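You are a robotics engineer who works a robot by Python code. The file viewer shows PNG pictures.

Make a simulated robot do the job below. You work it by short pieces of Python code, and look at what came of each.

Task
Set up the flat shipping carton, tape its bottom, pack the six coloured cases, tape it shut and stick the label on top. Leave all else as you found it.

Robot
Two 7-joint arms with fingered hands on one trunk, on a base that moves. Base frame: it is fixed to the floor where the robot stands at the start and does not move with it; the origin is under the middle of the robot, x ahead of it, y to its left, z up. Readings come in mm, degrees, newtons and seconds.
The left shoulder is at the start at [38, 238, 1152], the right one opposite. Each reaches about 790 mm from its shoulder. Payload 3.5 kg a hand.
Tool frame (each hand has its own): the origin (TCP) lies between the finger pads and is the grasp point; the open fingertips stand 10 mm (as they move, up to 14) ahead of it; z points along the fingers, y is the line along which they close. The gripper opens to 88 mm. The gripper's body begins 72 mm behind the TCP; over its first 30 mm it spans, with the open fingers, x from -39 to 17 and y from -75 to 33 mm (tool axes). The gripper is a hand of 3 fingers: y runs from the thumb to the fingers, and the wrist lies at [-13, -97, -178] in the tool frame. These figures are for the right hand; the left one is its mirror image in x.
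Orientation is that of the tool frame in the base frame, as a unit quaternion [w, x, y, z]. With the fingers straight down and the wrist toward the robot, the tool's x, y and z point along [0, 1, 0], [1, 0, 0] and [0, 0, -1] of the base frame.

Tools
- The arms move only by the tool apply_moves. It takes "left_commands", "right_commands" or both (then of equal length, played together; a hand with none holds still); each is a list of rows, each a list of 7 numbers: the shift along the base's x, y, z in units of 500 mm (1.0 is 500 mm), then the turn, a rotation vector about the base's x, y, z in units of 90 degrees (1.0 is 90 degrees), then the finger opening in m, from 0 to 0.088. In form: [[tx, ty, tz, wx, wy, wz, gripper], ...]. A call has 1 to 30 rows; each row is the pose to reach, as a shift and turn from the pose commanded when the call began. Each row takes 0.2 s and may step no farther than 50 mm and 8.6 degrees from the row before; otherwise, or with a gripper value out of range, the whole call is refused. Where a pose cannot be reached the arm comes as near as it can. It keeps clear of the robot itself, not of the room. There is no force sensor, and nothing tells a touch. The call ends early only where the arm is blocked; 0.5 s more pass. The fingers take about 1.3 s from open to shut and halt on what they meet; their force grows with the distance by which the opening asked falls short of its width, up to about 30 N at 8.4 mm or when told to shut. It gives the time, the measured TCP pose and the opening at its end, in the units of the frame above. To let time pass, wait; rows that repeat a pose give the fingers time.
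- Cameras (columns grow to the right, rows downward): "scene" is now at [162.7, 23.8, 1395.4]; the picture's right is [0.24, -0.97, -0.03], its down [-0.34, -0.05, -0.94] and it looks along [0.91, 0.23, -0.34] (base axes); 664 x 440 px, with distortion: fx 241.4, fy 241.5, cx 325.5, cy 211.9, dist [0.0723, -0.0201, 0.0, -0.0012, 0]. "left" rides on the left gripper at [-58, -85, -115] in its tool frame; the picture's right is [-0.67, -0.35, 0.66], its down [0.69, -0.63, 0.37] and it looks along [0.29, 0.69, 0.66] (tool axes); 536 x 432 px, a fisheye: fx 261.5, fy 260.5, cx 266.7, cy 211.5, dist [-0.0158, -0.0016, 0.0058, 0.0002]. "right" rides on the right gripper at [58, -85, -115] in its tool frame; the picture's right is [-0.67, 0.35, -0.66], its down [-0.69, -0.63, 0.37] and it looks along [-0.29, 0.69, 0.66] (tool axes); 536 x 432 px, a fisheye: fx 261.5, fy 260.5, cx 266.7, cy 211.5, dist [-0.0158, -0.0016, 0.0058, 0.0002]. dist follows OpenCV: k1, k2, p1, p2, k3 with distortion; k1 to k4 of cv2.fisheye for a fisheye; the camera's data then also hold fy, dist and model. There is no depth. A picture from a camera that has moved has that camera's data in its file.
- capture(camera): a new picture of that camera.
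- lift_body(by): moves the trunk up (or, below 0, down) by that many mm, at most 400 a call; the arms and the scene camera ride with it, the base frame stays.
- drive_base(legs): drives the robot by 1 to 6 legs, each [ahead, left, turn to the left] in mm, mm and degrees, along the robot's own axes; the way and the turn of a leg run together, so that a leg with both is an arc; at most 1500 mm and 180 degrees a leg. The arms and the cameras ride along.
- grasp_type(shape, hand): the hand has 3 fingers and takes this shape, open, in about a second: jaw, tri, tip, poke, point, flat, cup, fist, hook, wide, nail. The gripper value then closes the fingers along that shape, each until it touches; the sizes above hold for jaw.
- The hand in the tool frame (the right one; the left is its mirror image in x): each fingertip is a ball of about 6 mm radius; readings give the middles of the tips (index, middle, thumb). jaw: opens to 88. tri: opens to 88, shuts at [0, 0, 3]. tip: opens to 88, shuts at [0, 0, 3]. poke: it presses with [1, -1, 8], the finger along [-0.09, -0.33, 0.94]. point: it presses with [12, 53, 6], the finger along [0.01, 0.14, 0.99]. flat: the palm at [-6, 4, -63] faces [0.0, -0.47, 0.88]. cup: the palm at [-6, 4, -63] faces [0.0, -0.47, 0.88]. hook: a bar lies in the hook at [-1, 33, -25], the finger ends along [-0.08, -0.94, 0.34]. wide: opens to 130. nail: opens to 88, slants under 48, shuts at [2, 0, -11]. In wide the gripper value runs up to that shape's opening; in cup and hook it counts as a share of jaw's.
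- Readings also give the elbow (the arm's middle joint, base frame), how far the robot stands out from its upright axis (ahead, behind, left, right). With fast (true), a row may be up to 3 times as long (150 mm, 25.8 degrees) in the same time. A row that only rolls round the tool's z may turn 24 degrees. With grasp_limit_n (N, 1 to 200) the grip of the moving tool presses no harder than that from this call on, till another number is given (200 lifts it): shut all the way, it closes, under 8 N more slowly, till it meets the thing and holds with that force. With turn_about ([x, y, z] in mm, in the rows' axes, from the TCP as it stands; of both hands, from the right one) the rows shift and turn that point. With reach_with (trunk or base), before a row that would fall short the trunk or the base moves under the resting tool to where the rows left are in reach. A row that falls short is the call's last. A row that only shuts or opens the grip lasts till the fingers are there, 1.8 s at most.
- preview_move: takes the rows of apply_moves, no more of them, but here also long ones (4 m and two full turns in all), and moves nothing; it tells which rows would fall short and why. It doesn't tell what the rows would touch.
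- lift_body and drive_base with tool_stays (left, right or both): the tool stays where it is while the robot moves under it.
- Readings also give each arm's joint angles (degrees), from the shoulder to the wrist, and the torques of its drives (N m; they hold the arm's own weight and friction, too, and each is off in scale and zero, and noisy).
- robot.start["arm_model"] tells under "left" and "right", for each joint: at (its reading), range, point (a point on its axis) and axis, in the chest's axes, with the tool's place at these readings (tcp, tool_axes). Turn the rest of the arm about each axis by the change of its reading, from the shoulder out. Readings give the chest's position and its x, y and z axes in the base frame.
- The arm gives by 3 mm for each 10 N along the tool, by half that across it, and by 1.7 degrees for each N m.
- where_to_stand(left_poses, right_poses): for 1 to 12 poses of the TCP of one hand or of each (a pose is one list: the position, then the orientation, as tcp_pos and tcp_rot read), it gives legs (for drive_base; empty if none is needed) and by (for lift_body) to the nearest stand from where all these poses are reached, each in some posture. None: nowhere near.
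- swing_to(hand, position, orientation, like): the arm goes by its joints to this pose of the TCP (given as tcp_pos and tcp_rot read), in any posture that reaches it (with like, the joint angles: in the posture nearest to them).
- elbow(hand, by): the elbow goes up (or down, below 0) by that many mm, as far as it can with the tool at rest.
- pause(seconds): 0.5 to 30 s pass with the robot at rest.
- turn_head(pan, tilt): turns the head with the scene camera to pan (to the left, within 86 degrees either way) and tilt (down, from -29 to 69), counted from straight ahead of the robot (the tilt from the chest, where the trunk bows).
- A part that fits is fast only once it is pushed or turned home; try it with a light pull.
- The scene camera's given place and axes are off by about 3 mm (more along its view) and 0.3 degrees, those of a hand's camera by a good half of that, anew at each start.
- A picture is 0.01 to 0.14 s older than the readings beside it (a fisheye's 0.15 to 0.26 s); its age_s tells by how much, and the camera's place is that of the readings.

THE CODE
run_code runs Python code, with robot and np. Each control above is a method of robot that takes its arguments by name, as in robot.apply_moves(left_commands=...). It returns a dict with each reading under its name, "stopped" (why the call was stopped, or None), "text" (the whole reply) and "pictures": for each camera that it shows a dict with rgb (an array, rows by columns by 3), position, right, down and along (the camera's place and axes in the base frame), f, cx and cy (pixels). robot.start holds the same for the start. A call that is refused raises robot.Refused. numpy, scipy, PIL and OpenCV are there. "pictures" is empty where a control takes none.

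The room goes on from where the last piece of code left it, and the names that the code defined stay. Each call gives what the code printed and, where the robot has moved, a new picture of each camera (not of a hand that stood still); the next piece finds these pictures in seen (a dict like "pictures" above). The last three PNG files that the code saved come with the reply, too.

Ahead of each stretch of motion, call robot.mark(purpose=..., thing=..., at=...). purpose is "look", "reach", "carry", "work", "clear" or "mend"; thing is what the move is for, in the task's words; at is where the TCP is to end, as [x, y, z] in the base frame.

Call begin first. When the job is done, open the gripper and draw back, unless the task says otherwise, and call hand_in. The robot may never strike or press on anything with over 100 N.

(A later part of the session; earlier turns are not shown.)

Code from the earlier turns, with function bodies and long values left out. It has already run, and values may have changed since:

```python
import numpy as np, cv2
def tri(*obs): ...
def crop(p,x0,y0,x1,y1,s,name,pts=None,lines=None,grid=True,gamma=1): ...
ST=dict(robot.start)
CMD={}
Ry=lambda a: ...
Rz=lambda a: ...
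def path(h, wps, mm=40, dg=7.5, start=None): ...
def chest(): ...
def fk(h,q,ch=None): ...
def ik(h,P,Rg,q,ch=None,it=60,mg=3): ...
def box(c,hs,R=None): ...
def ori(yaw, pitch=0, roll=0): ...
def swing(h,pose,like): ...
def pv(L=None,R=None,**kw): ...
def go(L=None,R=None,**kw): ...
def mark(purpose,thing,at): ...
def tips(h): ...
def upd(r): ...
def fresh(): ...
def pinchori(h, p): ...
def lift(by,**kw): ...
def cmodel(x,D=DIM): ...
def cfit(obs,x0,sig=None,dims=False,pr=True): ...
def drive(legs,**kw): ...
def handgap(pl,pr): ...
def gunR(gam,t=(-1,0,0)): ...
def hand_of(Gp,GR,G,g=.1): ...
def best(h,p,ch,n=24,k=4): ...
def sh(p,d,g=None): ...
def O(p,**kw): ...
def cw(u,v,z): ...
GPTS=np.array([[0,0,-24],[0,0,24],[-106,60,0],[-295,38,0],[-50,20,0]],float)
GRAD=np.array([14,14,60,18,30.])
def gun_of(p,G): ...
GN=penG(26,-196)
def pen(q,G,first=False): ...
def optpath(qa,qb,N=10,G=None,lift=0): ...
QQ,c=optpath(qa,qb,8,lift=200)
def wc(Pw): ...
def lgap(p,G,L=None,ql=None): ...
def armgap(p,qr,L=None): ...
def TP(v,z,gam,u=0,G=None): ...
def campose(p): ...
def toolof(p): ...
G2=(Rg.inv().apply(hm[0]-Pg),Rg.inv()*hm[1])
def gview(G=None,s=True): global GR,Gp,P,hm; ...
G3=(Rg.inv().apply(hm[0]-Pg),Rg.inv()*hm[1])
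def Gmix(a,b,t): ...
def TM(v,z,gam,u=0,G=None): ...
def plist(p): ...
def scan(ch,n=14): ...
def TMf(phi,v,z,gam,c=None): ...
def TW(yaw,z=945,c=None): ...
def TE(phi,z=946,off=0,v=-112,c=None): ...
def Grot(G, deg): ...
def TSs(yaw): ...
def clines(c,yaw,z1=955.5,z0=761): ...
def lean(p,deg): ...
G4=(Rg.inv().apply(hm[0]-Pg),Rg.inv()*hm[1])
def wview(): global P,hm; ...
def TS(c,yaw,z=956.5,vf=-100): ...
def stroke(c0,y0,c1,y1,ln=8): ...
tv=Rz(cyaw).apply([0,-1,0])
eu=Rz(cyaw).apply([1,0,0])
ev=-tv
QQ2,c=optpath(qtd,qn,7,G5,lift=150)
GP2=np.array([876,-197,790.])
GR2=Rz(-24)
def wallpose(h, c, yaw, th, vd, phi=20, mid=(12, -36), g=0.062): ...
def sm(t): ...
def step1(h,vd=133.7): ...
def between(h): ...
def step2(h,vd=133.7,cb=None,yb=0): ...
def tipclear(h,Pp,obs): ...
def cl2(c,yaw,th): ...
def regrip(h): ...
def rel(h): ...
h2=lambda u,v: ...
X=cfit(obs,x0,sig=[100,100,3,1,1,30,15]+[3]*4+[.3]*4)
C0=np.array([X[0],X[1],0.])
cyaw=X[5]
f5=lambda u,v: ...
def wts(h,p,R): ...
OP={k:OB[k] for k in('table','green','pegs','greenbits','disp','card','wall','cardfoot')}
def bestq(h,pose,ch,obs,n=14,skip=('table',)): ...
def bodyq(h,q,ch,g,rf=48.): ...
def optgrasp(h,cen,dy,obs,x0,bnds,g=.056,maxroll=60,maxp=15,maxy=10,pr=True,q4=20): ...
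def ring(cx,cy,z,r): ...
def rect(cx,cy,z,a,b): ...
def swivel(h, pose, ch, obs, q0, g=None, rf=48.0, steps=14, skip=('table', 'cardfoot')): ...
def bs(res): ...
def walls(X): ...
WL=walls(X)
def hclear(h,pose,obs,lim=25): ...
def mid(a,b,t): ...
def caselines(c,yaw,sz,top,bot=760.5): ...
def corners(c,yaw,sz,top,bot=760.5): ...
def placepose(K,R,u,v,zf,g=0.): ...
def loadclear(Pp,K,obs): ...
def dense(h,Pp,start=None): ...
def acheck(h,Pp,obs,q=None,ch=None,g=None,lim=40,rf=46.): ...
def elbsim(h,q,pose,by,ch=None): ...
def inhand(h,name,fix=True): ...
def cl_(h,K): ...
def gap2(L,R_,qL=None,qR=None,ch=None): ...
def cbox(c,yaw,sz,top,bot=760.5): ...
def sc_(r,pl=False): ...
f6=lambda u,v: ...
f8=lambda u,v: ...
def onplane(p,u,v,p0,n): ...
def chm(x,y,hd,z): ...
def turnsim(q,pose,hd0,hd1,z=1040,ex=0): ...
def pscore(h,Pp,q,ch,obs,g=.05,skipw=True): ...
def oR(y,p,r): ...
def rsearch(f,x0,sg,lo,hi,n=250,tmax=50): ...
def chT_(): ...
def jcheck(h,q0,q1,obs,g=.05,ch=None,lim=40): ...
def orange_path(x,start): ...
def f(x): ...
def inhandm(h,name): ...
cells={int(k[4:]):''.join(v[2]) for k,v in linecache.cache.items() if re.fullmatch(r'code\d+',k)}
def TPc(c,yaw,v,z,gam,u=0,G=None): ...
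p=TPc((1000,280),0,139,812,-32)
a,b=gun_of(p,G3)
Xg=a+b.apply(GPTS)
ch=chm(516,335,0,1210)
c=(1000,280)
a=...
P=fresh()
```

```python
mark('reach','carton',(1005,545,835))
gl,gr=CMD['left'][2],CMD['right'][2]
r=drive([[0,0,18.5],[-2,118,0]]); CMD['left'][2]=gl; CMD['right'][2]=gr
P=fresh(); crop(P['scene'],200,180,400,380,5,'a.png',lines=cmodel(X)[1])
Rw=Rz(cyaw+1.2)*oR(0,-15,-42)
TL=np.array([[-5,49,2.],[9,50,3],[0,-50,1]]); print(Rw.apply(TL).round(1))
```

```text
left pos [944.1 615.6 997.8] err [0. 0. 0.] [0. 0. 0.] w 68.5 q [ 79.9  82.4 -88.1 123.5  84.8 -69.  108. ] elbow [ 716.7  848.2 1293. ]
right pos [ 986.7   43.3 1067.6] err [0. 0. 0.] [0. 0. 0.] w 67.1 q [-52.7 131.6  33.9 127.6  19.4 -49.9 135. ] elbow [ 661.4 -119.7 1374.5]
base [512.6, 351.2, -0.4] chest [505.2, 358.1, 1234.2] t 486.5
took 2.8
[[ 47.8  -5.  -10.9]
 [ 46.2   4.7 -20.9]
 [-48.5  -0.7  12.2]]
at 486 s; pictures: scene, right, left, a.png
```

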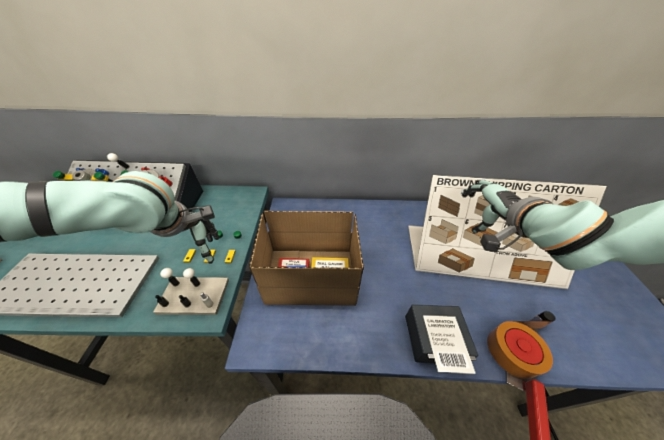

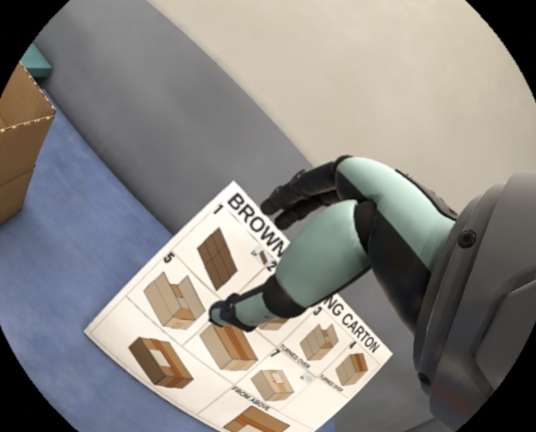

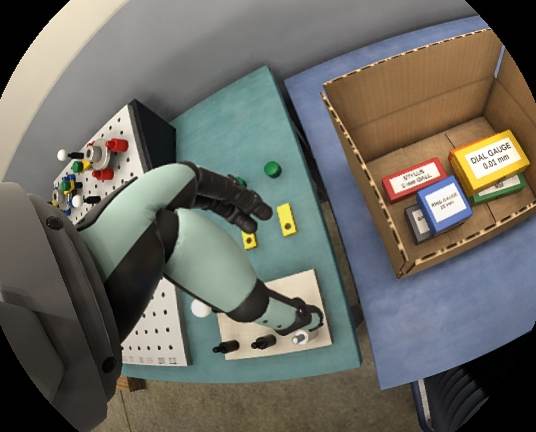

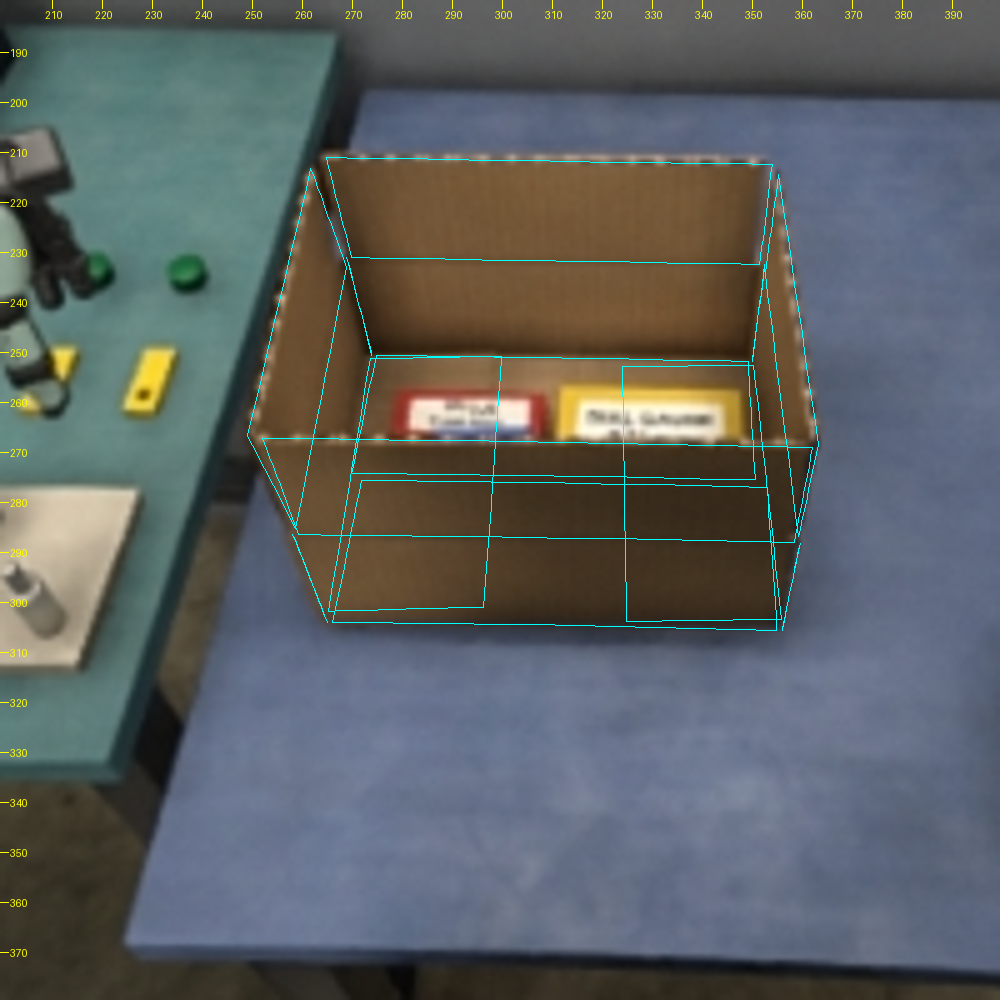

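```python
Rw=Rz(3.8)*oR(0,-15,-42); print(Rw.apply(TL).round(1))
ct=np.array([992,288.]); w0=cw(-2,132+6,832)+[0,2.5,0]; w1=w0+np.r_[ct-C0[:2],0]+[0,-2,0]
Lp=path('left',[((985,590,930),Rz(8)*oR(0,-15,-28),.088),(w0+[0,22,14],Rw,.088),(w0+[0,5,0],Rw,.088,12)])
Lq=path('left',[(w0+(w1-w0)*.06,Rw,.088,6),(w1,Rw,.088,14)],start=Lp[-1])
OF={**{k:OP[k] for k in('table','green','pegs','greenbits','disp','card')}}
Q=acheck('left',Lp,{**OF,**WL},lim=45); Q=acheck('left',Lq,OF,q=Q[-1],lim=45); qL=Q[-1]
# right hand hover
RR=pinchori('right',90); Rt=ori(90,20); hovR=[np.array([1034,195,1020.]),Rt,.114]
best('right',hovR,None,n=40,k=6); best('right',[np.array([1034,288,850.]),RR,.114],None,n=40,k=6)
```

```text
[[ 48.   -1.9 -10.9]
 [ 45.7   7.7 -20.9]
 [-48.3  -3.9  12.2]]
left n 8 err 0.002 margin 25 qend [ 58.  59. -91.  86.  95. -10.  56.] elb [ 759.  806. 1158.] {'table': (44, 'mid', 7), 'green': (28, 'mid', 5), 'pegs': (-14, 'ring', 7), 'greenbits': (22, 'palm', 7), 'Nw': (35, 'thumb', 7), 'Nf': (41, 'thumb', 7), 'Fw': (37, 'index', 7), 'Ff': (43, 'index', 7), 'Lw': (4, 'thumb', 7), 'Lf': (14, 'thumb', 7)}
left n 11 err 0.002 margin 53 qend [ 49.  46. -74.  91.  52. -32. 101.] elb [ 764.  761. 1092.] {'table': (44, 'mid', 2), 'green': (33, 'mid', 0), 'pegs': (-13, 'ring', 0), 'greenbits': (24, 'palm', 0)}
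     [ 63.  56. -59.  75. -66.  74.  82.] m 69 elb [ 786.  -73. 1184.]
     [ 80.  60. -90.  76. -36.  64.  70.] m 57 elb [ 799.  -67. 1250.]
     [  47.   37.  -17.   74. -114.  104.   82.] m 50 elb [ 776.  -22. 1084.]
     [  45.   26.   -1.   74.  125. -120.  -24.] m 39 elb [ 777.   19. 1057.]
     [  92.   58. -111.   75.  -16.   62.   59.] m 36 elb [ 810.  -49. 1288.]
     [  47.   39.  -21.   74.  133. -100.  -35.] m 31 elb [ 776.  -31. 1093.]
     [ 61.  31. -67.  60. -93.  63.  97.] m 54 elb [ 821.   36. 1114.]
     [  52.   25.  -46.   60. -117.   78.   94.] m 47 elb [ 800.   50. 1072.]
     [ 48.  19. -32.  60.  97. -88. -41.] m 42 elb [ 787.   71. 1048.]
     [ 69.  33. -83.  60. 135. -54. -55.] m 29 elb [ 835.   37. 1146.]
     [  86.   30. -119.   60.  -22.   41.   77.] m 28 elb [ 858.   73. 1210.]
     [  44.   -3.   10.   59.   69. -113.  -44.] m 20 elb [ 761.  160. 1020.]
at 486 s; pictures: none, as the robot has not moved
```

```python
P=fresh()
print([tri((P['left'],*a),(P['scene'],*b))[0].round() for a,b in(((301,337),(203,297)),)])
OF={**{k:OP[k] for k in('table','green','greenbits','disp','card')},'peg1':box((893,657,860),(10,10,40)),'peg2':box((953,712,860),(16,16,42)),'peg3':box((951,764,860),(16,16,42)),'peg4':box((890,710,855),(12,12,35))}
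Rw=Rz(3.8)*oR(0,-15,-39)
w0=cw(-2,132+6,838)+[0,2.5,0]; w1=w0+np.r_[ct-C0[:2],0]+[0,-2,0]
Lp=path('left',[((990,590,935),Rz(8)*oR(0,-15,-26),.088),(w0+[0,20,14],Rw,.088),(w0+[0,5,0],Rw,.088,12)])
Lq=path('left',[(w0+(w1-w0)*.06,Rw,.088,6),(w1,Rw,.088,14)],start=Lp[-1])
Q=acheck('left',Lp,{**OF,**WL},lim=45); Q=acheck('left',Lq,OF,q=Q[-1],lim=45); qL=Q[-1]
hovR=[np.array([1034,150,1030.]),Rt,.114]
Rp_=path('right',[hovR]); Q=acheck('right',Rp_,OF,lim=70); print(Q[::3].round()); print(pv(R=Rp_))
```

```text
[array([889., 656., 873.])]
left n 8 err 0.002 margin 26 qend [ 57.  60. -88.  88.  84. -16.  67.] elb [ 758.  808. 1160.] {'green': (35, 'mid', 6), 'greenbits': (31, 'mid', 5), 'peg1': (34, 'ring', 7), 'peg2': (24, 'ring', 5), 'Nw': (35, 'thumb', 7), 'Nf': (38, 'thumb', 7), 'Fw': (36, 'index', 7), 'Ff': (39, 'index', 7), 'Lw': (4, 'thumb', 7), 'Lf': (11, 'thumb', 7)}
left n 11 err 0.002 margin 51 qend [ 51.  46. -75.  93.  54. -36. 103.] elb [ 770.  759. 1100.] {'green': (39, 'mid', 0), 'greenbits': (33, 'palm', 0), 'peg1': (34, 'wrist', 0), 'peg2': (31, 'ring', 0)}
right n 12 err 0.626 margin 3 qend [-63. 144.  63. 110. -95.  -4. 169.] elb [ 718.  -72. 1377.] {}
[[-55. 132.  35. 124.  10. -40. 133.]
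 [-63. 133.  41. 113. -44. -14. 159.]
 [-63. 138.  43. 113. -66.  -9. 169.]
 [-63. 144.  43. 114. -75. -12. 169.]]
Traceback (most recent call last):
  File "code338", line 10, in <module>
    Rp_=path('right',[hovR]); Q=acheck('right',Rp_,OF,lim=70); print(Q[::3].round()); print(pv(R=Rp_))
                                                                                            ~~^^^^^^^
  File "code20", line 11, in pv
    t=robot.preview_move(**a)['text']; return t
      ~~~~~~~~~~~~~~~~~~^^^^^
Refused: 0.091 is not a number from 0 to 0.088
at 486 s; pictures: none, as the robot has not moved
```

```python
r=go(Lp,grasp_limit_n=200); print(wc(tips('left')).round(1))
mark('carry','carton',w1)
r=go(Lq); print(tips('left').round(1))
P=fresh(); Xe=X.copy(); Xe[:2]=ct
crop(P['scene'],260,180,440,340,6,'a.png',lines=cmodel(Xe)[1]); crop(P['right'],0,0,300,300,3,'b.png',lines=cmodel(Xe)[1]); crop(P['left'],150,0,536,400,3,'c.png',lines=cmodel(Xe)[1])
```

```text
left pos [1008.6  545.6  838.5] err [ 1.2 -2.7  0.5] [-0.1 -0.1 -0.2] w 81.6 q [ 56.7  60.6 -86.8  89.1  83.1 -16.6  68. ] elbow [ 753.7  806.9 1157.6]
base [512.6, 350.9, -0.4] chest [504.7, 354.1, 1233.4] t 488.5
[[ 47.8 141.5 828.1]
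 [ 44.2 152.5 817.4]
 [-50.1 138.3 851.8]]
left pos [993.1 422.3 837.6] err [ 0.4 -4.2 -0.4] [ 0.1  0.1 -0.2] w 74.7 q [ 50.4  46.1 -74.1  94.   53.1 -37.  103.5] elbow [ 771.7  758.4 1102.5]
base [512.6, 350.9, -0.4] chest [505.2, 353.2, 1234.1] t 491.3
[[1033.4  418.5  827. ]
 [1038.4  431.1  816.4]
 [ 949.6  417.4  849.5]]
at 492 s; pictures: scene, right, left, a.png, b.png, c.png
```

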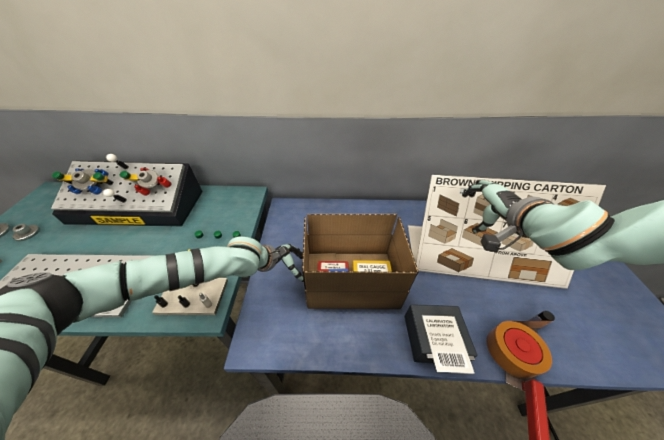

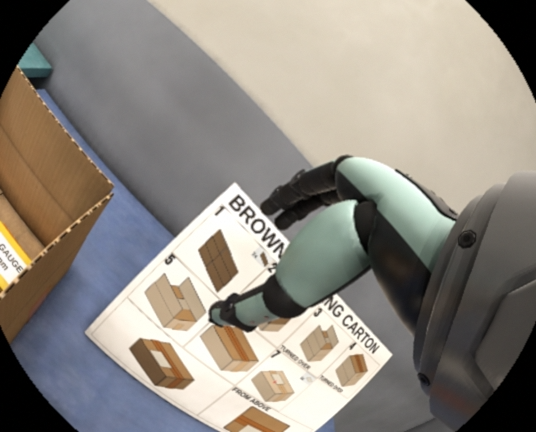

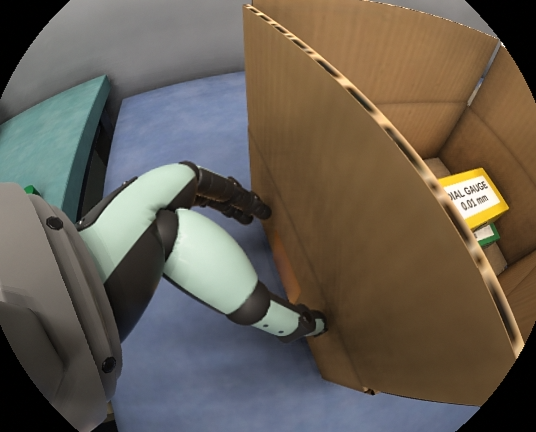

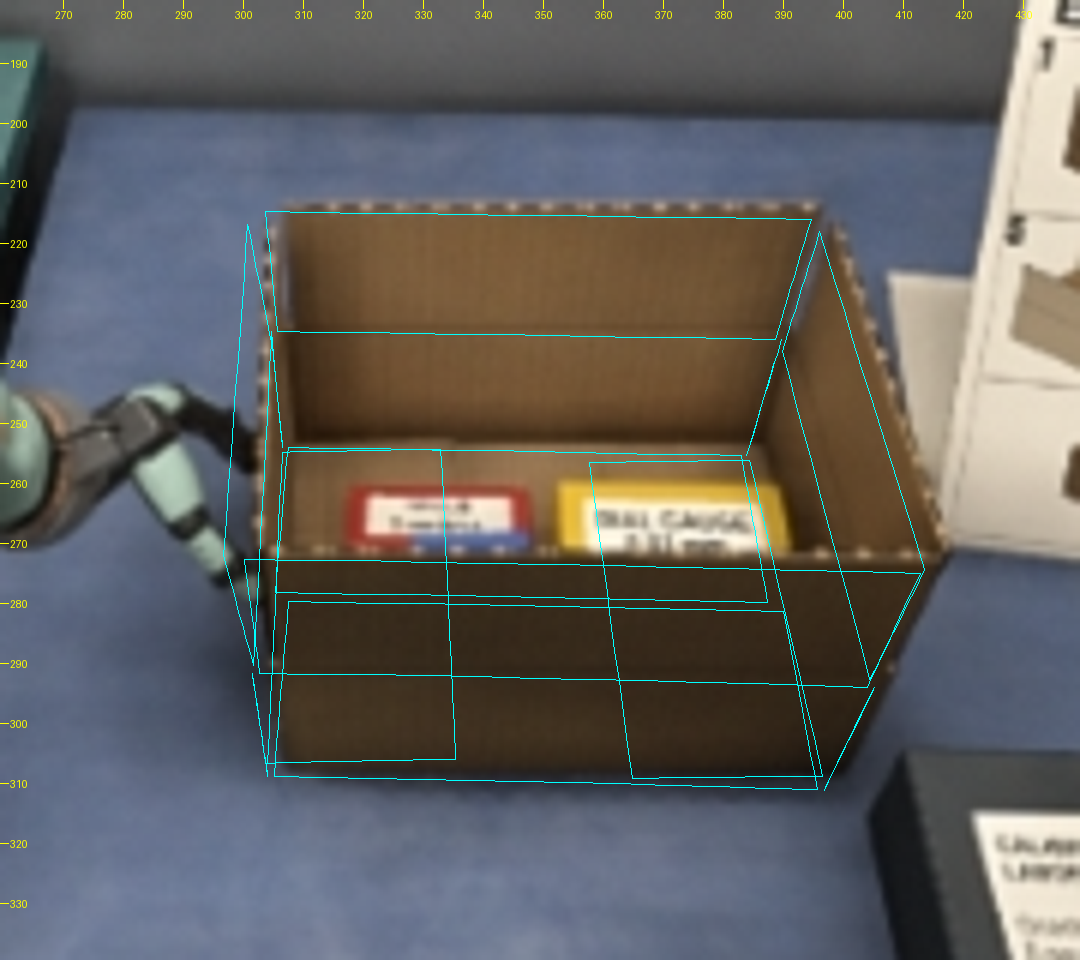

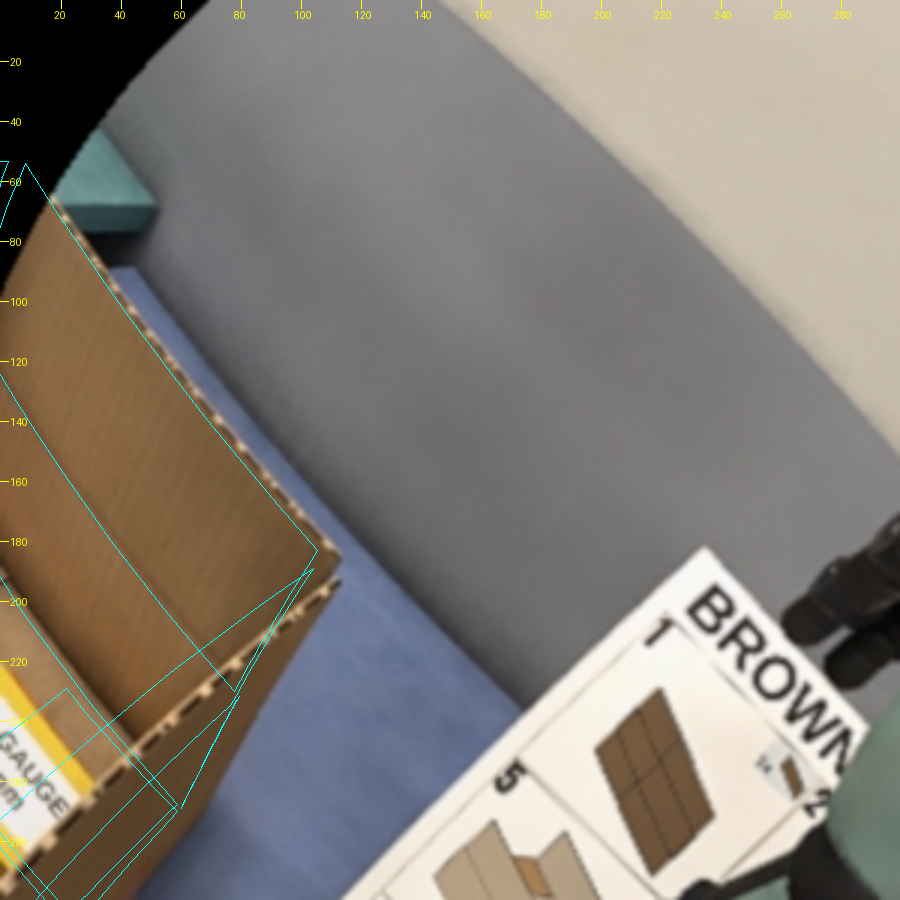

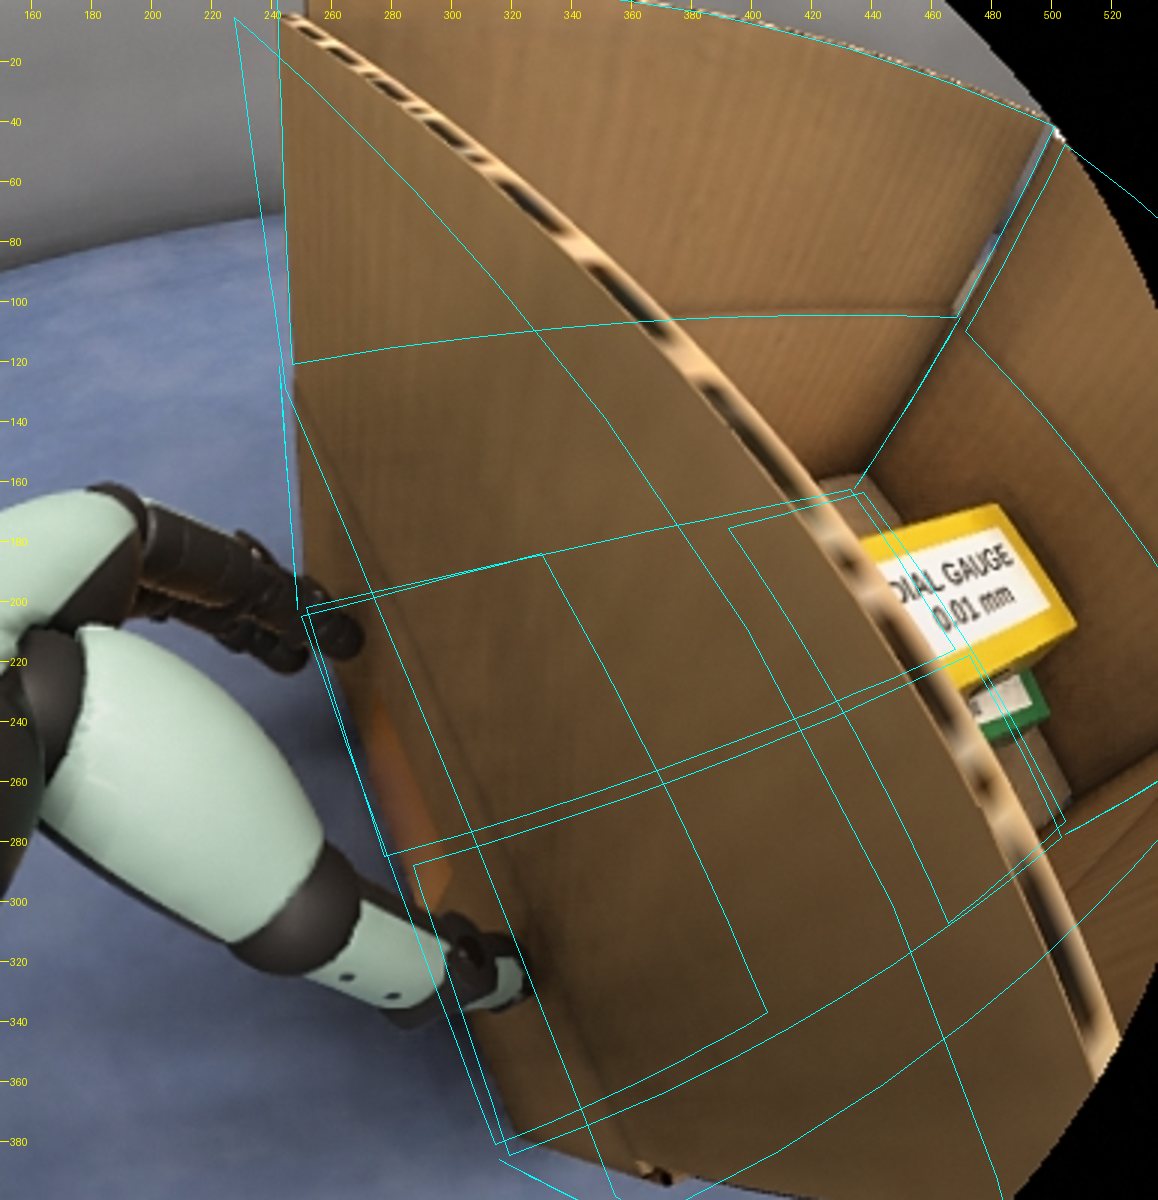

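```python
f6=lambda u,v:(260+u/6-.5,180+v/6-.5); f3=lambda u,v:(u/3-.5,v/3-.5); g3=lambda u,v:(150+u/3-.5,v/3-.5)
obs=O(P['scene'],Nul=f6(270,550),Nur=f6(945,555),Ful=f6(282,206),Fur=f6(820,208),Ndlw=f6(277,772),Ndrw=f6(842,775),Ruf=f6(838,228))+O(P['right'],Fur=f3(340,555),Ruf=f3(340,582))+O(P['left'],Luf=g3(282,15),Fur=g3(1050,120),Nulc=g3(668,1178),Ldnw=g3(518,1135))
x0=X.copy(); x0[:2]=(995,281)
X=cfit(obs,x0,sig=[100,100,1,.5,.5,30,2]+[3]*4+[.3]*4)
C0=np.array([X[0],X[1],0.]); cyaw=X[5]; WL=walls(X)
print(wc(tips('left')).round(1)); print({k:cmodel(X)[0][k].round(1) for k in('Lunc','Lufc','Runc','Rufc','Nulc','Nurc','Fulc','Furc')})
```

```text
pos [997.  280.8 813.7] rot [-0.1 -0.3 -0.7] skew 1.8 flaps [ 1.7 -0.2 -1.7 -1.7 90.  90.  90.  90. ]
res {'Nuls': 1.0, 'Nurs': 2.2, 'Fuls': 0.1, 'Furs': 0.4, 'Ndlws': 1.0, 'Ndrws': 0.8, 'Rufs': 0.9, 'Furr': 0.4, 'Rufr': 0.3, 'Lufl': 0.9, 'Furl': 0.7, 'Nulcl': 5.2, 'Ldnwl': 1.4}
[[ 34.7 138.1 827. ]
 [ 39.5 150.8 816.4]
 [-49.1 136.  849.5]]
{'Lunc': array([911.9, 408.7, 861.4]), 'Lufc': array([1084.8,  412. ,  862.5]), 'Runc': array([908.6, 149.8, 861.9]), 'Rufc': array([1081.6,  153.1,  863. ]), 'Nulc': array([906.8, 405.7, 864.4]), 'Nurc': array([903.6, 152.7, 864.9]), 'Fulc': array([1089.8,  409.1,  865.5]), 'Furc': array([1086.6,  156.2,  866. ])}
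at 492 s; pictures: none, as the robot has not moved
```

```python
r=upd(robot.grasp_type(shape='wide',hand='right')); CMD['right'][2]=.13; print(ST['right_fingertips'])
ZS=862.; TLn=np.array([[-5,14,3.],[9,14,3],[0,-14,3]]); bs_=cyaw+X[6]
def sflap(h,al,r,u):
    s=1 if h=='left' else -1; t=np.radians(al); R=Rz(bs_)
    p=cw(0,s*130.25,ZS)+R.apply([u,-s*r*np.sin(t),r*np.cos(t)]); n=R.apply([0,s*np.cos(t),np.sin(t)]); return p,n
def lfold(al,r=52,u=-32):
    p,n=sflap('left',al,r,u); R=Rz(bs_)*oR(0,-15,-39+10*np.clip(al/90,0,1)); W=R.apply(TLn); return [p+n*(7.7-(W@n).min()),R,.016]
TH=np.array([0,-63,-7.]); FI=np.array([[5,63,-6.],[-9,63,-6]])
def rfold(al,u=41):
    f=np.clip(al/100,0,1); p,n=sflap('right',al,55+12*f,u); R=ori(90+bs_,24*(1-f**1.5)); return [p+n*7.7-R.apply(TH),R,.114]
als=[0,9,20,31,42,53,64,75,86,96,103,108]
FL=[lfold(min(a+4*(a>0),102)) for a in als]; FR=[rfold(a) for a in als]
print([handgap(a,b) for a,b in zip(FL,FR)][-5:]); print(wc(FR[-1][0]),wc(FR[-1][0]+FR[-1][1].apply(FI)).round())
hovR=sh(rfold(-14),[0,-8,75]); print(hovR[0])
q1,e=ik('right',hovR[0],hovR[1],[55,48,-40,78,140,-85,-45]); print(q1.round(),e)
jcheck('right',np.array(ST['right_joint angles']),q1,{**OF,**WL},g=.13,lim=70)
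Ra=path('right',[rfold(-10)+[25],rfold(0)+[8]],start=hovR); ob2={k:v for k,v in {**OF,**WL}.items() if k not in('Rf','Lf')}
Q=acheck('right',Ra+FR,ob2,q=q1,lim=40); print(Q[::4].round())
La=path('left',[sh(CMD['left'],[0,14,4],.06)+[14],lfold(-14)+[25],lfold(0)+[8]]); Q=acheck('left',La+FL,ob2,lim=40); print(Q[::4].round())
```

```text
[[4.3, 70.4, -12.1], [-10.1, 68.6, -10.7], [-1.0, -69.6, -12.6]]
[(25, 'index', 'index'), (17, 'index', 'index'), (12, 'index', 'index'), (14, 'index', 'index'), (16, 'index', 'index')]
[ 36.9   0.1 841.6] [[ 30.  63. 848.]
 [ 44.  63. 848.]]
[1035.6  183.  1007.7]
[ 52.  47. -37.  70. 147. -88. -50.] 0.00021333516855790617
joint {'card': (48, 'mid', 14), 'Ff': (33, 'mid', 17), 'Rf': (23, 'mid', 17)} [[984.0, 39.0, 1070.0], [978.0, -165.0, 1115.0], [933.0, -233.0, 1052.0], [950.0, -149.0, 968.0], [1008.0, 29.0, 958.0]]
right n 17 err 0.002 margin 19 qend [ 56.  27. -56.  58. 114. -72. -47.] elb [ 809.   40. 1087.] {'Fw': (36, 'mid', 16), 'Ff': (-5, 'ring', 16), 'Rw': (39, 'thumb', 3)}
[[ 50.  45. -37.  68. 145. -87. -53.]
 [ 48.  40. -38.  63. 142. -85. -58.]
 [ 50.  38. -42.  66. 135. -80. -55.]
 [ 55.  33. -50.  64. 122. -74. -48.]
 [ 56.  27. -56.  58. 114. -72. -47.]]
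left n 19 err 0.002 margin 36 qend [ 60.  38. -78.  98.  57. -57. 114.] elb [ 808.  709. 1117.] {'Nw': (40, 'thumb', 17), 'Nf': (-1, 'ring', 17), 'Lw': (12, 'thumb', 0)}
[[ 51.  48. -75.  93.  55. -35. 101.]
 [ 55.  56. -74. 108.  60. -42. 105.]
 [ 57.  53. -73. 108.  60. -47. 109.]
 [ 60.  44. -76. 104.  59. -55. 114.]
 [ 60.  38. -78.  99.  58. -57. 114.]]
at 493 s; pictures: scene, right, left
```

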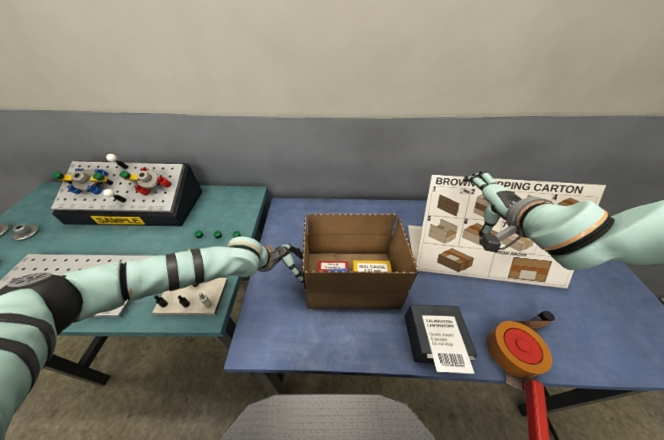

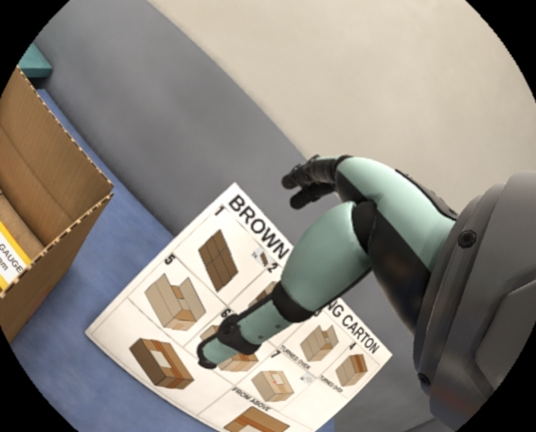

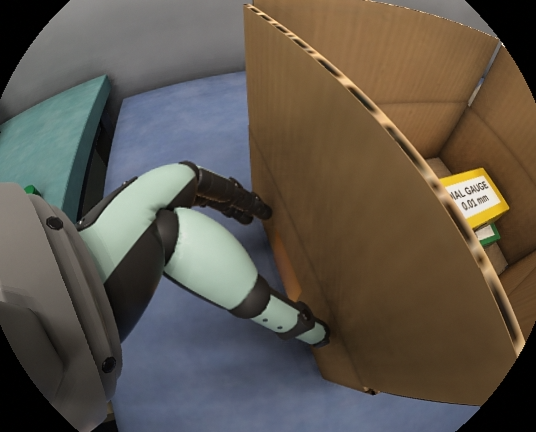

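```python
def lfold(al,r=52,u=-33):
    p,n=sflap('left',al,r,u); f=np.clip(al/90,0,1); R=Rz(bs_)*oR(0,-15-5*f,-39+10*f); W=R.apply(TLn); return [p+n*(7.7-(W@n).min()),R,.016]
def rfold(al,u=42):
    f=np.clip(al/100,0,1); p,n=sflap('right',al,55+12*f,u); R=Ry(-4)*ori(90+bs_,24*(1-f**1.5)); return [p+n*7.7-R.apply(TH),R,.114]
als=[0,9,20,31,42,53,64,75,86,96,102,107]
FL=[lfold(min(a+4*(a>0),102)) for a in als]; FR=[rfold(a) for a in als]
print([handgap(a,b)[0] for a,b in zip(FL,FR)][-5:])
hovR=sh(rfold(-14),[0,-8,75])
for by in(-150,-220,-280):
    q=elbsim('right',ST['right_joint angles'],CMD['right'],by); print(by,q.round(),fk('right',q)[2][3].round())
    Ra=path('right',[hovR,rfold(-10)+[25],rfold(0)+[8]]); Q=acheck('right',Ra+FR,ob2,q=q,lim=30); print(Q[::5].round())
La=path('left',[sh(CMD['left'],[0,14,4],.06)+[14],lfold(-14)+[25],lfold(0)+[8]]); Q=acheck('left',La+FL,ob2,lim=40)
```

```text
[25, 16, 11, 12, 15]
-150 [-63. 129.  46. 127.  23. -51. 128.] [ 658. -133. 1356.]
right n 30 err 1.512 margin 3 qend [-63. 144.  44. 122. -12.   7.  78.] elb [ 716.  -84. 1368.] {}
[[ -63.  130.   44.  124.   14.  -43.  127.]
 [ -63.  139.   40.  113.  -57.  -18.  169.]
 [ -63.  144.   34.  111.  -66.  -31.  169.]
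 [ -63.  144.   69.  111. -106.   -9.  169.]
 [ -63.  144.   71.  115. -107.  -13.  169.]
 [ -63.  144.   75.  121. -117.    2.  169.]]
-220 [-63. 129.  46. 127.  23. -51. 128.] [ 658. -133. 1356.]
right n 30 err 1.512 margin 3 qend [-63. 144.  44. 122. -12.   7.  78.] elb [ 716.  -84. 1368.] {}
[[ -63.  130.   44.  124.   14.  -43.  127.]
 [ -63.  139.   40.  113.  -57.  -18.  169.]
 [ -63.  144.   34.  111.  -66.  -31.  169.]
 [ -63.  144.   69.  111. -106.   -9.  169.]
 [ -63.  144.   71.  115. -107.  -13.  169.]
 [ -63.  144.   75.  121. -117.    2.  169.]]
-280 [-63. 129.  46. 127.  23. -51. 128.] [ 658. -133. 1356.]
right n 30 err 1.512 margin 3 qend [-63. 144.  44. 122. -12.   7.  78.] elb [ 716.  -84. 1368.] {}
[[ -63.  130.   44.  124.   14.  -43.  127.]
 [ -63.  139.   40.  113.  -57.  -18.  169.]
 [ -63.  144.   34.  111.  -66.  -31.  169.]
 [ -63.  144.   69.  111. -106.   -9.  169.]
 [ -63.  144.   71.  115. -107.  -13.  169.]
 [ -63.  144.   75.  121. -117.    2.  169.]]
left n 19 err 0.002 margin 35 qend [ 63.  38. -79.  96.  66. -56. 110.] elb [ 815.  704. 1128.] {'Nw': (39, 'thumb', 17), 'Nf': (7, 'ring', 17), 'Lw': (12, 'thumb', 0)}
at 493 s; pictures: none, as the robot has not moved
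```

```python
q0=np.array(ST['right_joint angles']); ch=chest()
def jdev(h,q0,q1):
    Xs=np.array([fk(h,x,ch)[0] for x in np.linspace(q0,q1,16)]); u=Xs[-1]-Xs[0]; t=np.clip((Xs-Xs[0])@u/(u@u),0,1)
    return round(np.linalg.norm(Xs-Xs[0]-t[:,None]*u,axis=1).max()),round(min(Xs[0,2],Xs[-1,2])-Xs[:,2].min())
for hp in(hovR,[np.array([1000,110,1040.]),ori(55,24),.114]):
  for seed in([55,48,-40,78,140,-85,-45],[63,56,-59,75,-66,74,82]):
    for a in (swivel('right',hp,ch,OF,seed,steps=8) or [])[::2]: print(a[4],a[3],a[5],jdev('right',q0,a[4]))
  print()
```

```text
[ 61.  57. -60.  74. 161. -72. -67.] 3 [ 779.  -83. 1176.] (254, 62)
[ 61.  57. -60.  74. 161. -72. -67.] 3 [ 779.  -83. 1176.] (254, 62)
[ 61.  57. -60.  74. 161. -72. -68.] 3 [ 779.  -83. 1176.] (254, 62)
[ 56.  54. -51.  74. 154. -76. -62.] 10 [ 775.  -80. 1155.] (259, 57)
[ 50.  48. -36.  74. 144. -85. -53.] 20 [ 769.  -66. 1119.] (268, 53)
[ 45.  40. -21.  73. 136. -96. -45.] 28 [ 766.  -43. 1085.] (284, 51)
[  43.   31.   -7.   73.  129. -110.  -37.] 35 [ 767.  -10. 1058.] (304, 51)
[  43.   21.    7.   73.  124. -125.  -29.] 39 [ 770.   30. 1040.] (326, 50)
[  45.   13.   19.   73.  122. -141.  -21.] 23 [ 776.   70. 1034.] (348, 46)
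[  92.   58. -116.   74.   -6.   64.   44.] 31 [ 811.  -52. 1284.] (156, 34)
[  84.   60. -102.   74.  -20.   63.   54.] 45 [ 801.  -69. 1258.] (154, 15)
[ 75.  61. -86.  74. -34.  64.  62.] 61 [ 792.  -79. 1230.] (152, 4)
[ 67.  59. -71.  74. -48.  68.  69.] 70 [ 784.  -84. 1199.] (150, 0)
[ 59.  56. -56.  74. -63.  74.  74.] 70 [ 777.  -82. 1167.] (149, 0)
[ 52.  51. -42.  74. -78.  81.  77.] 70 [ 771.  -73. 1134.] (150, 0)
[ 47.  44. -28.  73. -94.  90.  78.] 67 [ 768.  -56. 1102.] (157, 0)
[  44.   37.  -16.   73. -109.  101.   76.] 55 [ 766.  -32. 1075.] (163, 0)
[  43.   30.   -5.   73. -125.  112.   71.] 39 [ 767.   -4. 1055.] (173, 0)

[ 67.  87. -81. 108. 161. -22. -68.] 3 [ 686. -159. 1271.] (155, 28)
[ 59.  86. -70. 107. 151. -24. -58.] 13 [ 681. -162. 1254.] (151, 26)
[ 48.  83. -56. 107. 139. -28. -46.] 25 [ 674. -165. 1230.] (149, 21)
[ 39.  79. -42. 107. 129. -35. -36.] 35 [ 668. -165. 1199.] (148, 21)
[ 30.  72. -28. 106. 120. -44. -27.] 38 [ 662. -159. 1158.] (157, 18)
[ 25.  62. -15. 106. 113. -57. -19.] 38 [ 659. -141. 1110.] (172, 20)
[ 22.  50.  -4. 106. 109. -73. -14.] 38 [ 662. -109. 1061.] (196, 21)
[ 23.  38.   6. 106. 106. -89.  -9.] 38 [ 672.  -64. 1020.] (220, 24)
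[  25.   25.   16.  106.  104. -107.   -5.] 38 [687. -10. 993.] (251, 25)
[  83.   87. -100.  108.   -6.   20.   81.] 36 [ 696. -150. 1299.] (116, 0)
[ 73.  87. -89. 108. -20.  21.  93.] 36 [ 690. -156. 1283.] (110, 0)
[ 64.  87. -77. 108. -34.  23. 105.] 36 [ 684. -160. 1265.] (104, 0)
[ 54.  85. -64. 107. -48.  26. 115.] 37 [ 678. -164. 1244.] (100, 0)
[ 44.  82. -50. 107. -62.  31. 123.] 37 [ 671. -166. 1217.] (94, 0)
[ 35.  77. -36. 106. -75.  38. 128.] 38 [ 665. -164. 1183.] (95, 0)
[ 28.  69. -23. 106. -88.  49. 131.] 38 [ 660. -154. 1141.] (95, 0)
[  24.   59.  -12.  106. -101.   61.  129.] 38 [ 659. -134. 1096.] (101, 0)
[  22.   48.   -2.  106. -114.   75.  125.] 38 [ 663. -103. 1054.] (110, 0)
at 493 s; pictures: none, as the robot has not moved
```

```python
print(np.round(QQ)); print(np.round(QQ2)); print(GP2,GR2.as_euler('ZYX',degrees=True)); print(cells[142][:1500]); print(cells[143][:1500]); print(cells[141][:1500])
pg=hand_of(GP2,GR2,GN,.044); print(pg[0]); best('right',pg,None,n=40,k=8)
```

```text
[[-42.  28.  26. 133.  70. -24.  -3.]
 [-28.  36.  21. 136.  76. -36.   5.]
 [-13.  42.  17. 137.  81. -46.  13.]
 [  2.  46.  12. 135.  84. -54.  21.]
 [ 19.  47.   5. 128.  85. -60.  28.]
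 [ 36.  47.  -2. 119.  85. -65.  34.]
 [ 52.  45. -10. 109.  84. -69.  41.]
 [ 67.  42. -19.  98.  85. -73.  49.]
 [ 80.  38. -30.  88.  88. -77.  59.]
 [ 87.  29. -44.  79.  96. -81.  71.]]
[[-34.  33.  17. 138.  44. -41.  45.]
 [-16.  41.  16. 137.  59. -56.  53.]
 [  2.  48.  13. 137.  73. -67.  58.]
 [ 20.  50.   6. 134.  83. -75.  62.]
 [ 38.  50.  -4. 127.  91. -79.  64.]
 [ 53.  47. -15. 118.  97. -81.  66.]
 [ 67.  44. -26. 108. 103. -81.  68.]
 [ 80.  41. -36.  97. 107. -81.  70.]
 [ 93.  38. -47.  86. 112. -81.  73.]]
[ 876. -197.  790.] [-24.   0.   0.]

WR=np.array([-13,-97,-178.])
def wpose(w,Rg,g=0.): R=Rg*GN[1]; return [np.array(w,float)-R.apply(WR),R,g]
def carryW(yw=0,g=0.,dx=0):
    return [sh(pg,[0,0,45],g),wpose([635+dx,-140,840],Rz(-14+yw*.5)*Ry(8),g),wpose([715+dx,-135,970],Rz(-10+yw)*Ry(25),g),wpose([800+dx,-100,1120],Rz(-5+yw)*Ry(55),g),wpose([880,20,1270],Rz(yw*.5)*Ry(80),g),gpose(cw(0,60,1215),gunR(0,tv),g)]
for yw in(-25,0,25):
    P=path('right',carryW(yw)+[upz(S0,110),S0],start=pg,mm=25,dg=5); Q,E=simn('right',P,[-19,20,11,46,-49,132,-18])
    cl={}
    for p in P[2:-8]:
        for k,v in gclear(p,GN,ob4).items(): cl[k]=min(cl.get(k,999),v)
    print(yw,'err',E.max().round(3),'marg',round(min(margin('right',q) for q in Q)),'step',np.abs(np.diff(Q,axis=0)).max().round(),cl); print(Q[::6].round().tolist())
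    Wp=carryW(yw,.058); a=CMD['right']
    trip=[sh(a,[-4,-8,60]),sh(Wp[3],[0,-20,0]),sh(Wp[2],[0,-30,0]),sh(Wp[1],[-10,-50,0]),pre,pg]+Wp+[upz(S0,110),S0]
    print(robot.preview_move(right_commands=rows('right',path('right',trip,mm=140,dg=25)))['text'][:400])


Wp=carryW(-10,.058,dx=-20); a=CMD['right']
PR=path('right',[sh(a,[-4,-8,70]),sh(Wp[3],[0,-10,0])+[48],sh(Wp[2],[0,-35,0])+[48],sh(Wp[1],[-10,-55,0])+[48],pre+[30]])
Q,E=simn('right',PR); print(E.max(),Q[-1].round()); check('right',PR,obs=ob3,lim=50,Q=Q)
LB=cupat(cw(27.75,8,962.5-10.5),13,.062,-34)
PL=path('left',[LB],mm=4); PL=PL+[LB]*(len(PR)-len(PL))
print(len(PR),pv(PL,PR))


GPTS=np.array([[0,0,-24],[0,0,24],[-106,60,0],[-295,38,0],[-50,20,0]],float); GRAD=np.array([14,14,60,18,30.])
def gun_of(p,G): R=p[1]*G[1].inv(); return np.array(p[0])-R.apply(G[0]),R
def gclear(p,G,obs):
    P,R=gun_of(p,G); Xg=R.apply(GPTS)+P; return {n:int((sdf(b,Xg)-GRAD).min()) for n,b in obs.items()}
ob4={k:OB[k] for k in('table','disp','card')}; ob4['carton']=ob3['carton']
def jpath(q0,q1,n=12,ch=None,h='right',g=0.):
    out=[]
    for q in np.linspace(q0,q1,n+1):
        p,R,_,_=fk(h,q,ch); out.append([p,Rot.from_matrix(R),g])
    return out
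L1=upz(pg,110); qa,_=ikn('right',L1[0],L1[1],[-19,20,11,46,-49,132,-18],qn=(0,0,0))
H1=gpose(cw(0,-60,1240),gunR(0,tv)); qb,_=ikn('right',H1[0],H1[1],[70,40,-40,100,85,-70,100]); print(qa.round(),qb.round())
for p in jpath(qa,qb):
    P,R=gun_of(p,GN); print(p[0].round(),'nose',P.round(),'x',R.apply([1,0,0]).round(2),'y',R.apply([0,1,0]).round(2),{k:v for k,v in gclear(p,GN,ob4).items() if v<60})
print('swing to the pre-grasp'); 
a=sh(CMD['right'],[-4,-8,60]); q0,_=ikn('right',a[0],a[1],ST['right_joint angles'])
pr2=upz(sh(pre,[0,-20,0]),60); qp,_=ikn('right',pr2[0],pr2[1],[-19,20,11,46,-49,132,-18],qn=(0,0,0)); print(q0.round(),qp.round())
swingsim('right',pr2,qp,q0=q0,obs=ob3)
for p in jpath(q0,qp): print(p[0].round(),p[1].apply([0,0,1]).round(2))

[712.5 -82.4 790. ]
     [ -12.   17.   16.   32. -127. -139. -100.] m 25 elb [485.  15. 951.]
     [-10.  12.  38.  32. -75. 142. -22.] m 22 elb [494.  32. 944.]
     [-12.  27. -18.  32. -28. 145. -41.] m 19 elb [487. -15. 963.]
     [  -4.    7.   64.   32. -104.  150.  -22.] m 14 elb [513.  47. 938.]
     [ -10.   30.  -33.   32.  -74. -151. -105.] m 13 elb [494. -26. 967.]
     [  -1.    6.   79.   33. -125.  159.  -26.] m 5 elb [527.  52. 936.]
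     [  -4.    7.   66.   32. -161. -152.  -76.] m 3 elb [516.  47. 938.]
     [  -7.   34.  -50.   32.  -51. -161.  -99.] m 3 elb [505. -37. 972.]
at 493 s; pictures: none, as the robot has not moved
```

```python
hp=[np.array([1005,115,1035.]),ori(62,24),.13]
q1,e=ik('right',hp[0],hp[1],[38,72,-35,103,125,-45,-35]); print(q1.round(),e,jdev('right',q0,q1)); jcheck('right',q0,q1,{**OF,**WL},g=.13,lim=70)
Ra=path('right',[hovR,rfold(-10)+[25],rfold(0)+[8]],start=hp); Q=acheck('right',Ra+FR,ob2,q=q1,lim=30); print(Q[::4].round()); acheck('right',Ra[:-1],WL,q=q1,lim=30);
```

```text
[ 36.  71. -34. 100. 132. -49. -39.] 5.86163354476199e-05 (176, 24)
joint {} [[984.0, 39.0, 1070.0], [972.0, -89.0, 1088.0], [947.0, -134.0, 1061.0], [950.0, -92.0, 1022.0], [981.0, 13.0, 1012.0]]
right n 21 err 0.002 margin 17 qend [ 56.  30. -60.  63. 112. -65. -48.] elb [ 808.   27. 1092.] {'Ff': (2, 'ring', 20)}
[[ 39.  66. -35.  95. 136. -58. -43.]
 [ 50.  48. -40.  72. 145. -82. -58.]
 [ 48.  43. -41.  67. 142. -79. -63.]
 [ 50.  41. -45.  70. 135. -74. -59.]
 [ 55.  35. -54.  69. 120. -67. -51.]
 [ 56.  30. -60.  63. 112. -65. -48.]]
right n 8 err 0.0 margin 17 qend [ 48.  43. -41.  66. 143. -80. -64.] elb [ 770.  -46. 1094.] {'Rf': (0, 'thumb', 7)}
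at 493 s; pictures: none, as the robot has not moved
```

```python
mark('reach','short top flaps',rfold(0)[0])
r=swing('right',hp,q1)
hovR=sh(rfold(-18),[0,-6,75])
Ra=path('right',[hovR,rfold(-15)+[30]]); La=path('left',[sh(CMD['left'],[0,16,4],.06)+[14],lfold(-14)+[25]])
acheck('right',Ra,WL,lim=30)
r=go(La,Ra); print(wc(tips('left')).round(1),wc(tips('right')).round(1),ST['right_fingertips'],ST['left_fingertips'])
```

```text
right pos [1004.   114.4 1033.8] err [-1.  -0.6 -1.2] [-0.   0.3  0.1] w 130.0 q [ 34.2  71.  -31.3 101.  131.5 -50.5 -37.2] elbow [ 675.9 -152.  1157.8]
base [512.6, 350.9, -0.4] chest [505.0, 353.8, 1233.1] t 496.7
right n 7 err 0.0 margin 18 qend [ 47.  43. -39.  65. 143. -82. -64.] elb [ 768.  -46. 1091.] {'Rf': (10, 'thumb', 6)}
left pos [964.3 431.  908.6] err [-0.9 -4.2 -0.8] [ 0.3 -0.1  0.3] w 22.8 q [ 53.8  55.6 -71.9 109.8  58.8 -45.  107.8] elbow [ 760.8  792.  1139.3]
right pos [1034.2  190.7  931.4] err [-1.1  0.6 -0.8] [-0.1  0.3 -0.1] w 113.3 q [ 45.8  43.  -37.7  67.2 141.5 -82.3 -62.4] elbow [ 763.5  -47.3 1088.6]
base [512.6, 350.9, -0.4] chest [505.3, 354.1, 1233.1] t 498.6
[[-18.4 144.5 905. ]
 [-22.2 156.3 896.6]
 [-52.5 148.  911.3]] [[  29.8  -34.3  962.1]
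 [  43.7  -34.7  960.7]
 [  40.9 -149.7  911.7]] [[4.9, 63.4, -5.9], [-8.9, 61.7, -4.2], [0.5, -63.0, -6.3]] [[-5.0, 16.4, 3.2], [9.9, 15.3, 2.7], [0.4, -18.0, 2.2]]
at 499 s; pictures: scene, right, left
```

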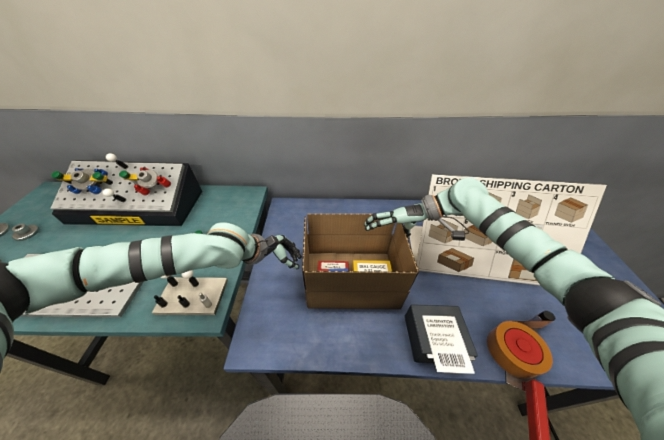

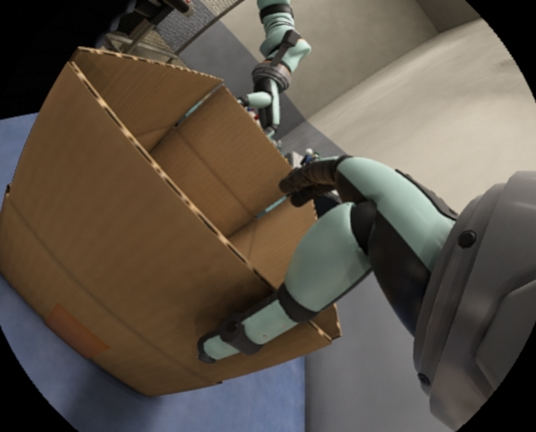

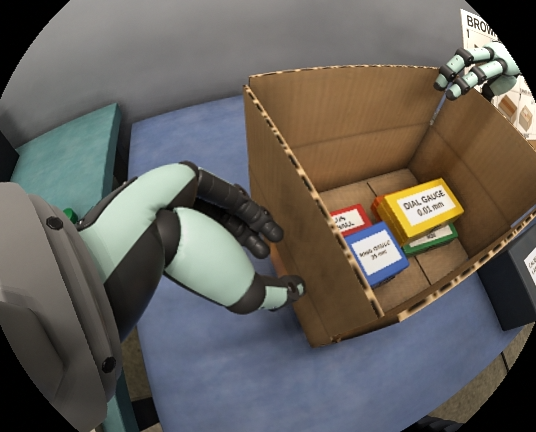

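```python
CMD['left'][0]=CMD['left'][0]+[-.5,-4,-.5]
mark('work','short top flaps',FR[-1][0])
r=go([lfold(-7)]+FL[:8],[rfold(-8)]+FR[:8]); print(wc(tips('left')).round(1),wc(tips('right')).round(1))
P=fresh(); Xe=X.copy(); Xe[9]=79; Xe[10]=75
crop(P['scene'],270,190,440,330,6,'a.png',lines=cmodel(Xe)[1],gamma=.7)
```

```text
left pos [967.2 364.  891.7] err [0.6 1.2 2.4] [ 0.2 -0.   0.1] w 16.6 q [ 63.2  41.  -77.6 100.2  66.9 -57.9 111.9] elbow [ 816.2  720.2 1137.2]
right pos [1035.   273.   890.1] err [ 0.1 -1.5  1.9] [-0.2  0.  -0.1] w 113.2 q [ 53.5  35.7 -52.   70.7 118.5 -68.2 -49. ] elbow [ 797.2    0.1 1096.3]
base [512.6, 350.9, -0.4] chest [505.6, 352.3, 1233.7] t 500.9
[[-17.   76.7 887.4]
 [-20.8  90.2 881.2]
 [-45.8  80.9 894.4]] [[ 30.3  54.4 904.5]
 [ 44.3  53.6 904.7]
 [ 39.7 -71.7 887.3]]
at 501 s; pictures: scene, right, left, a.png
```

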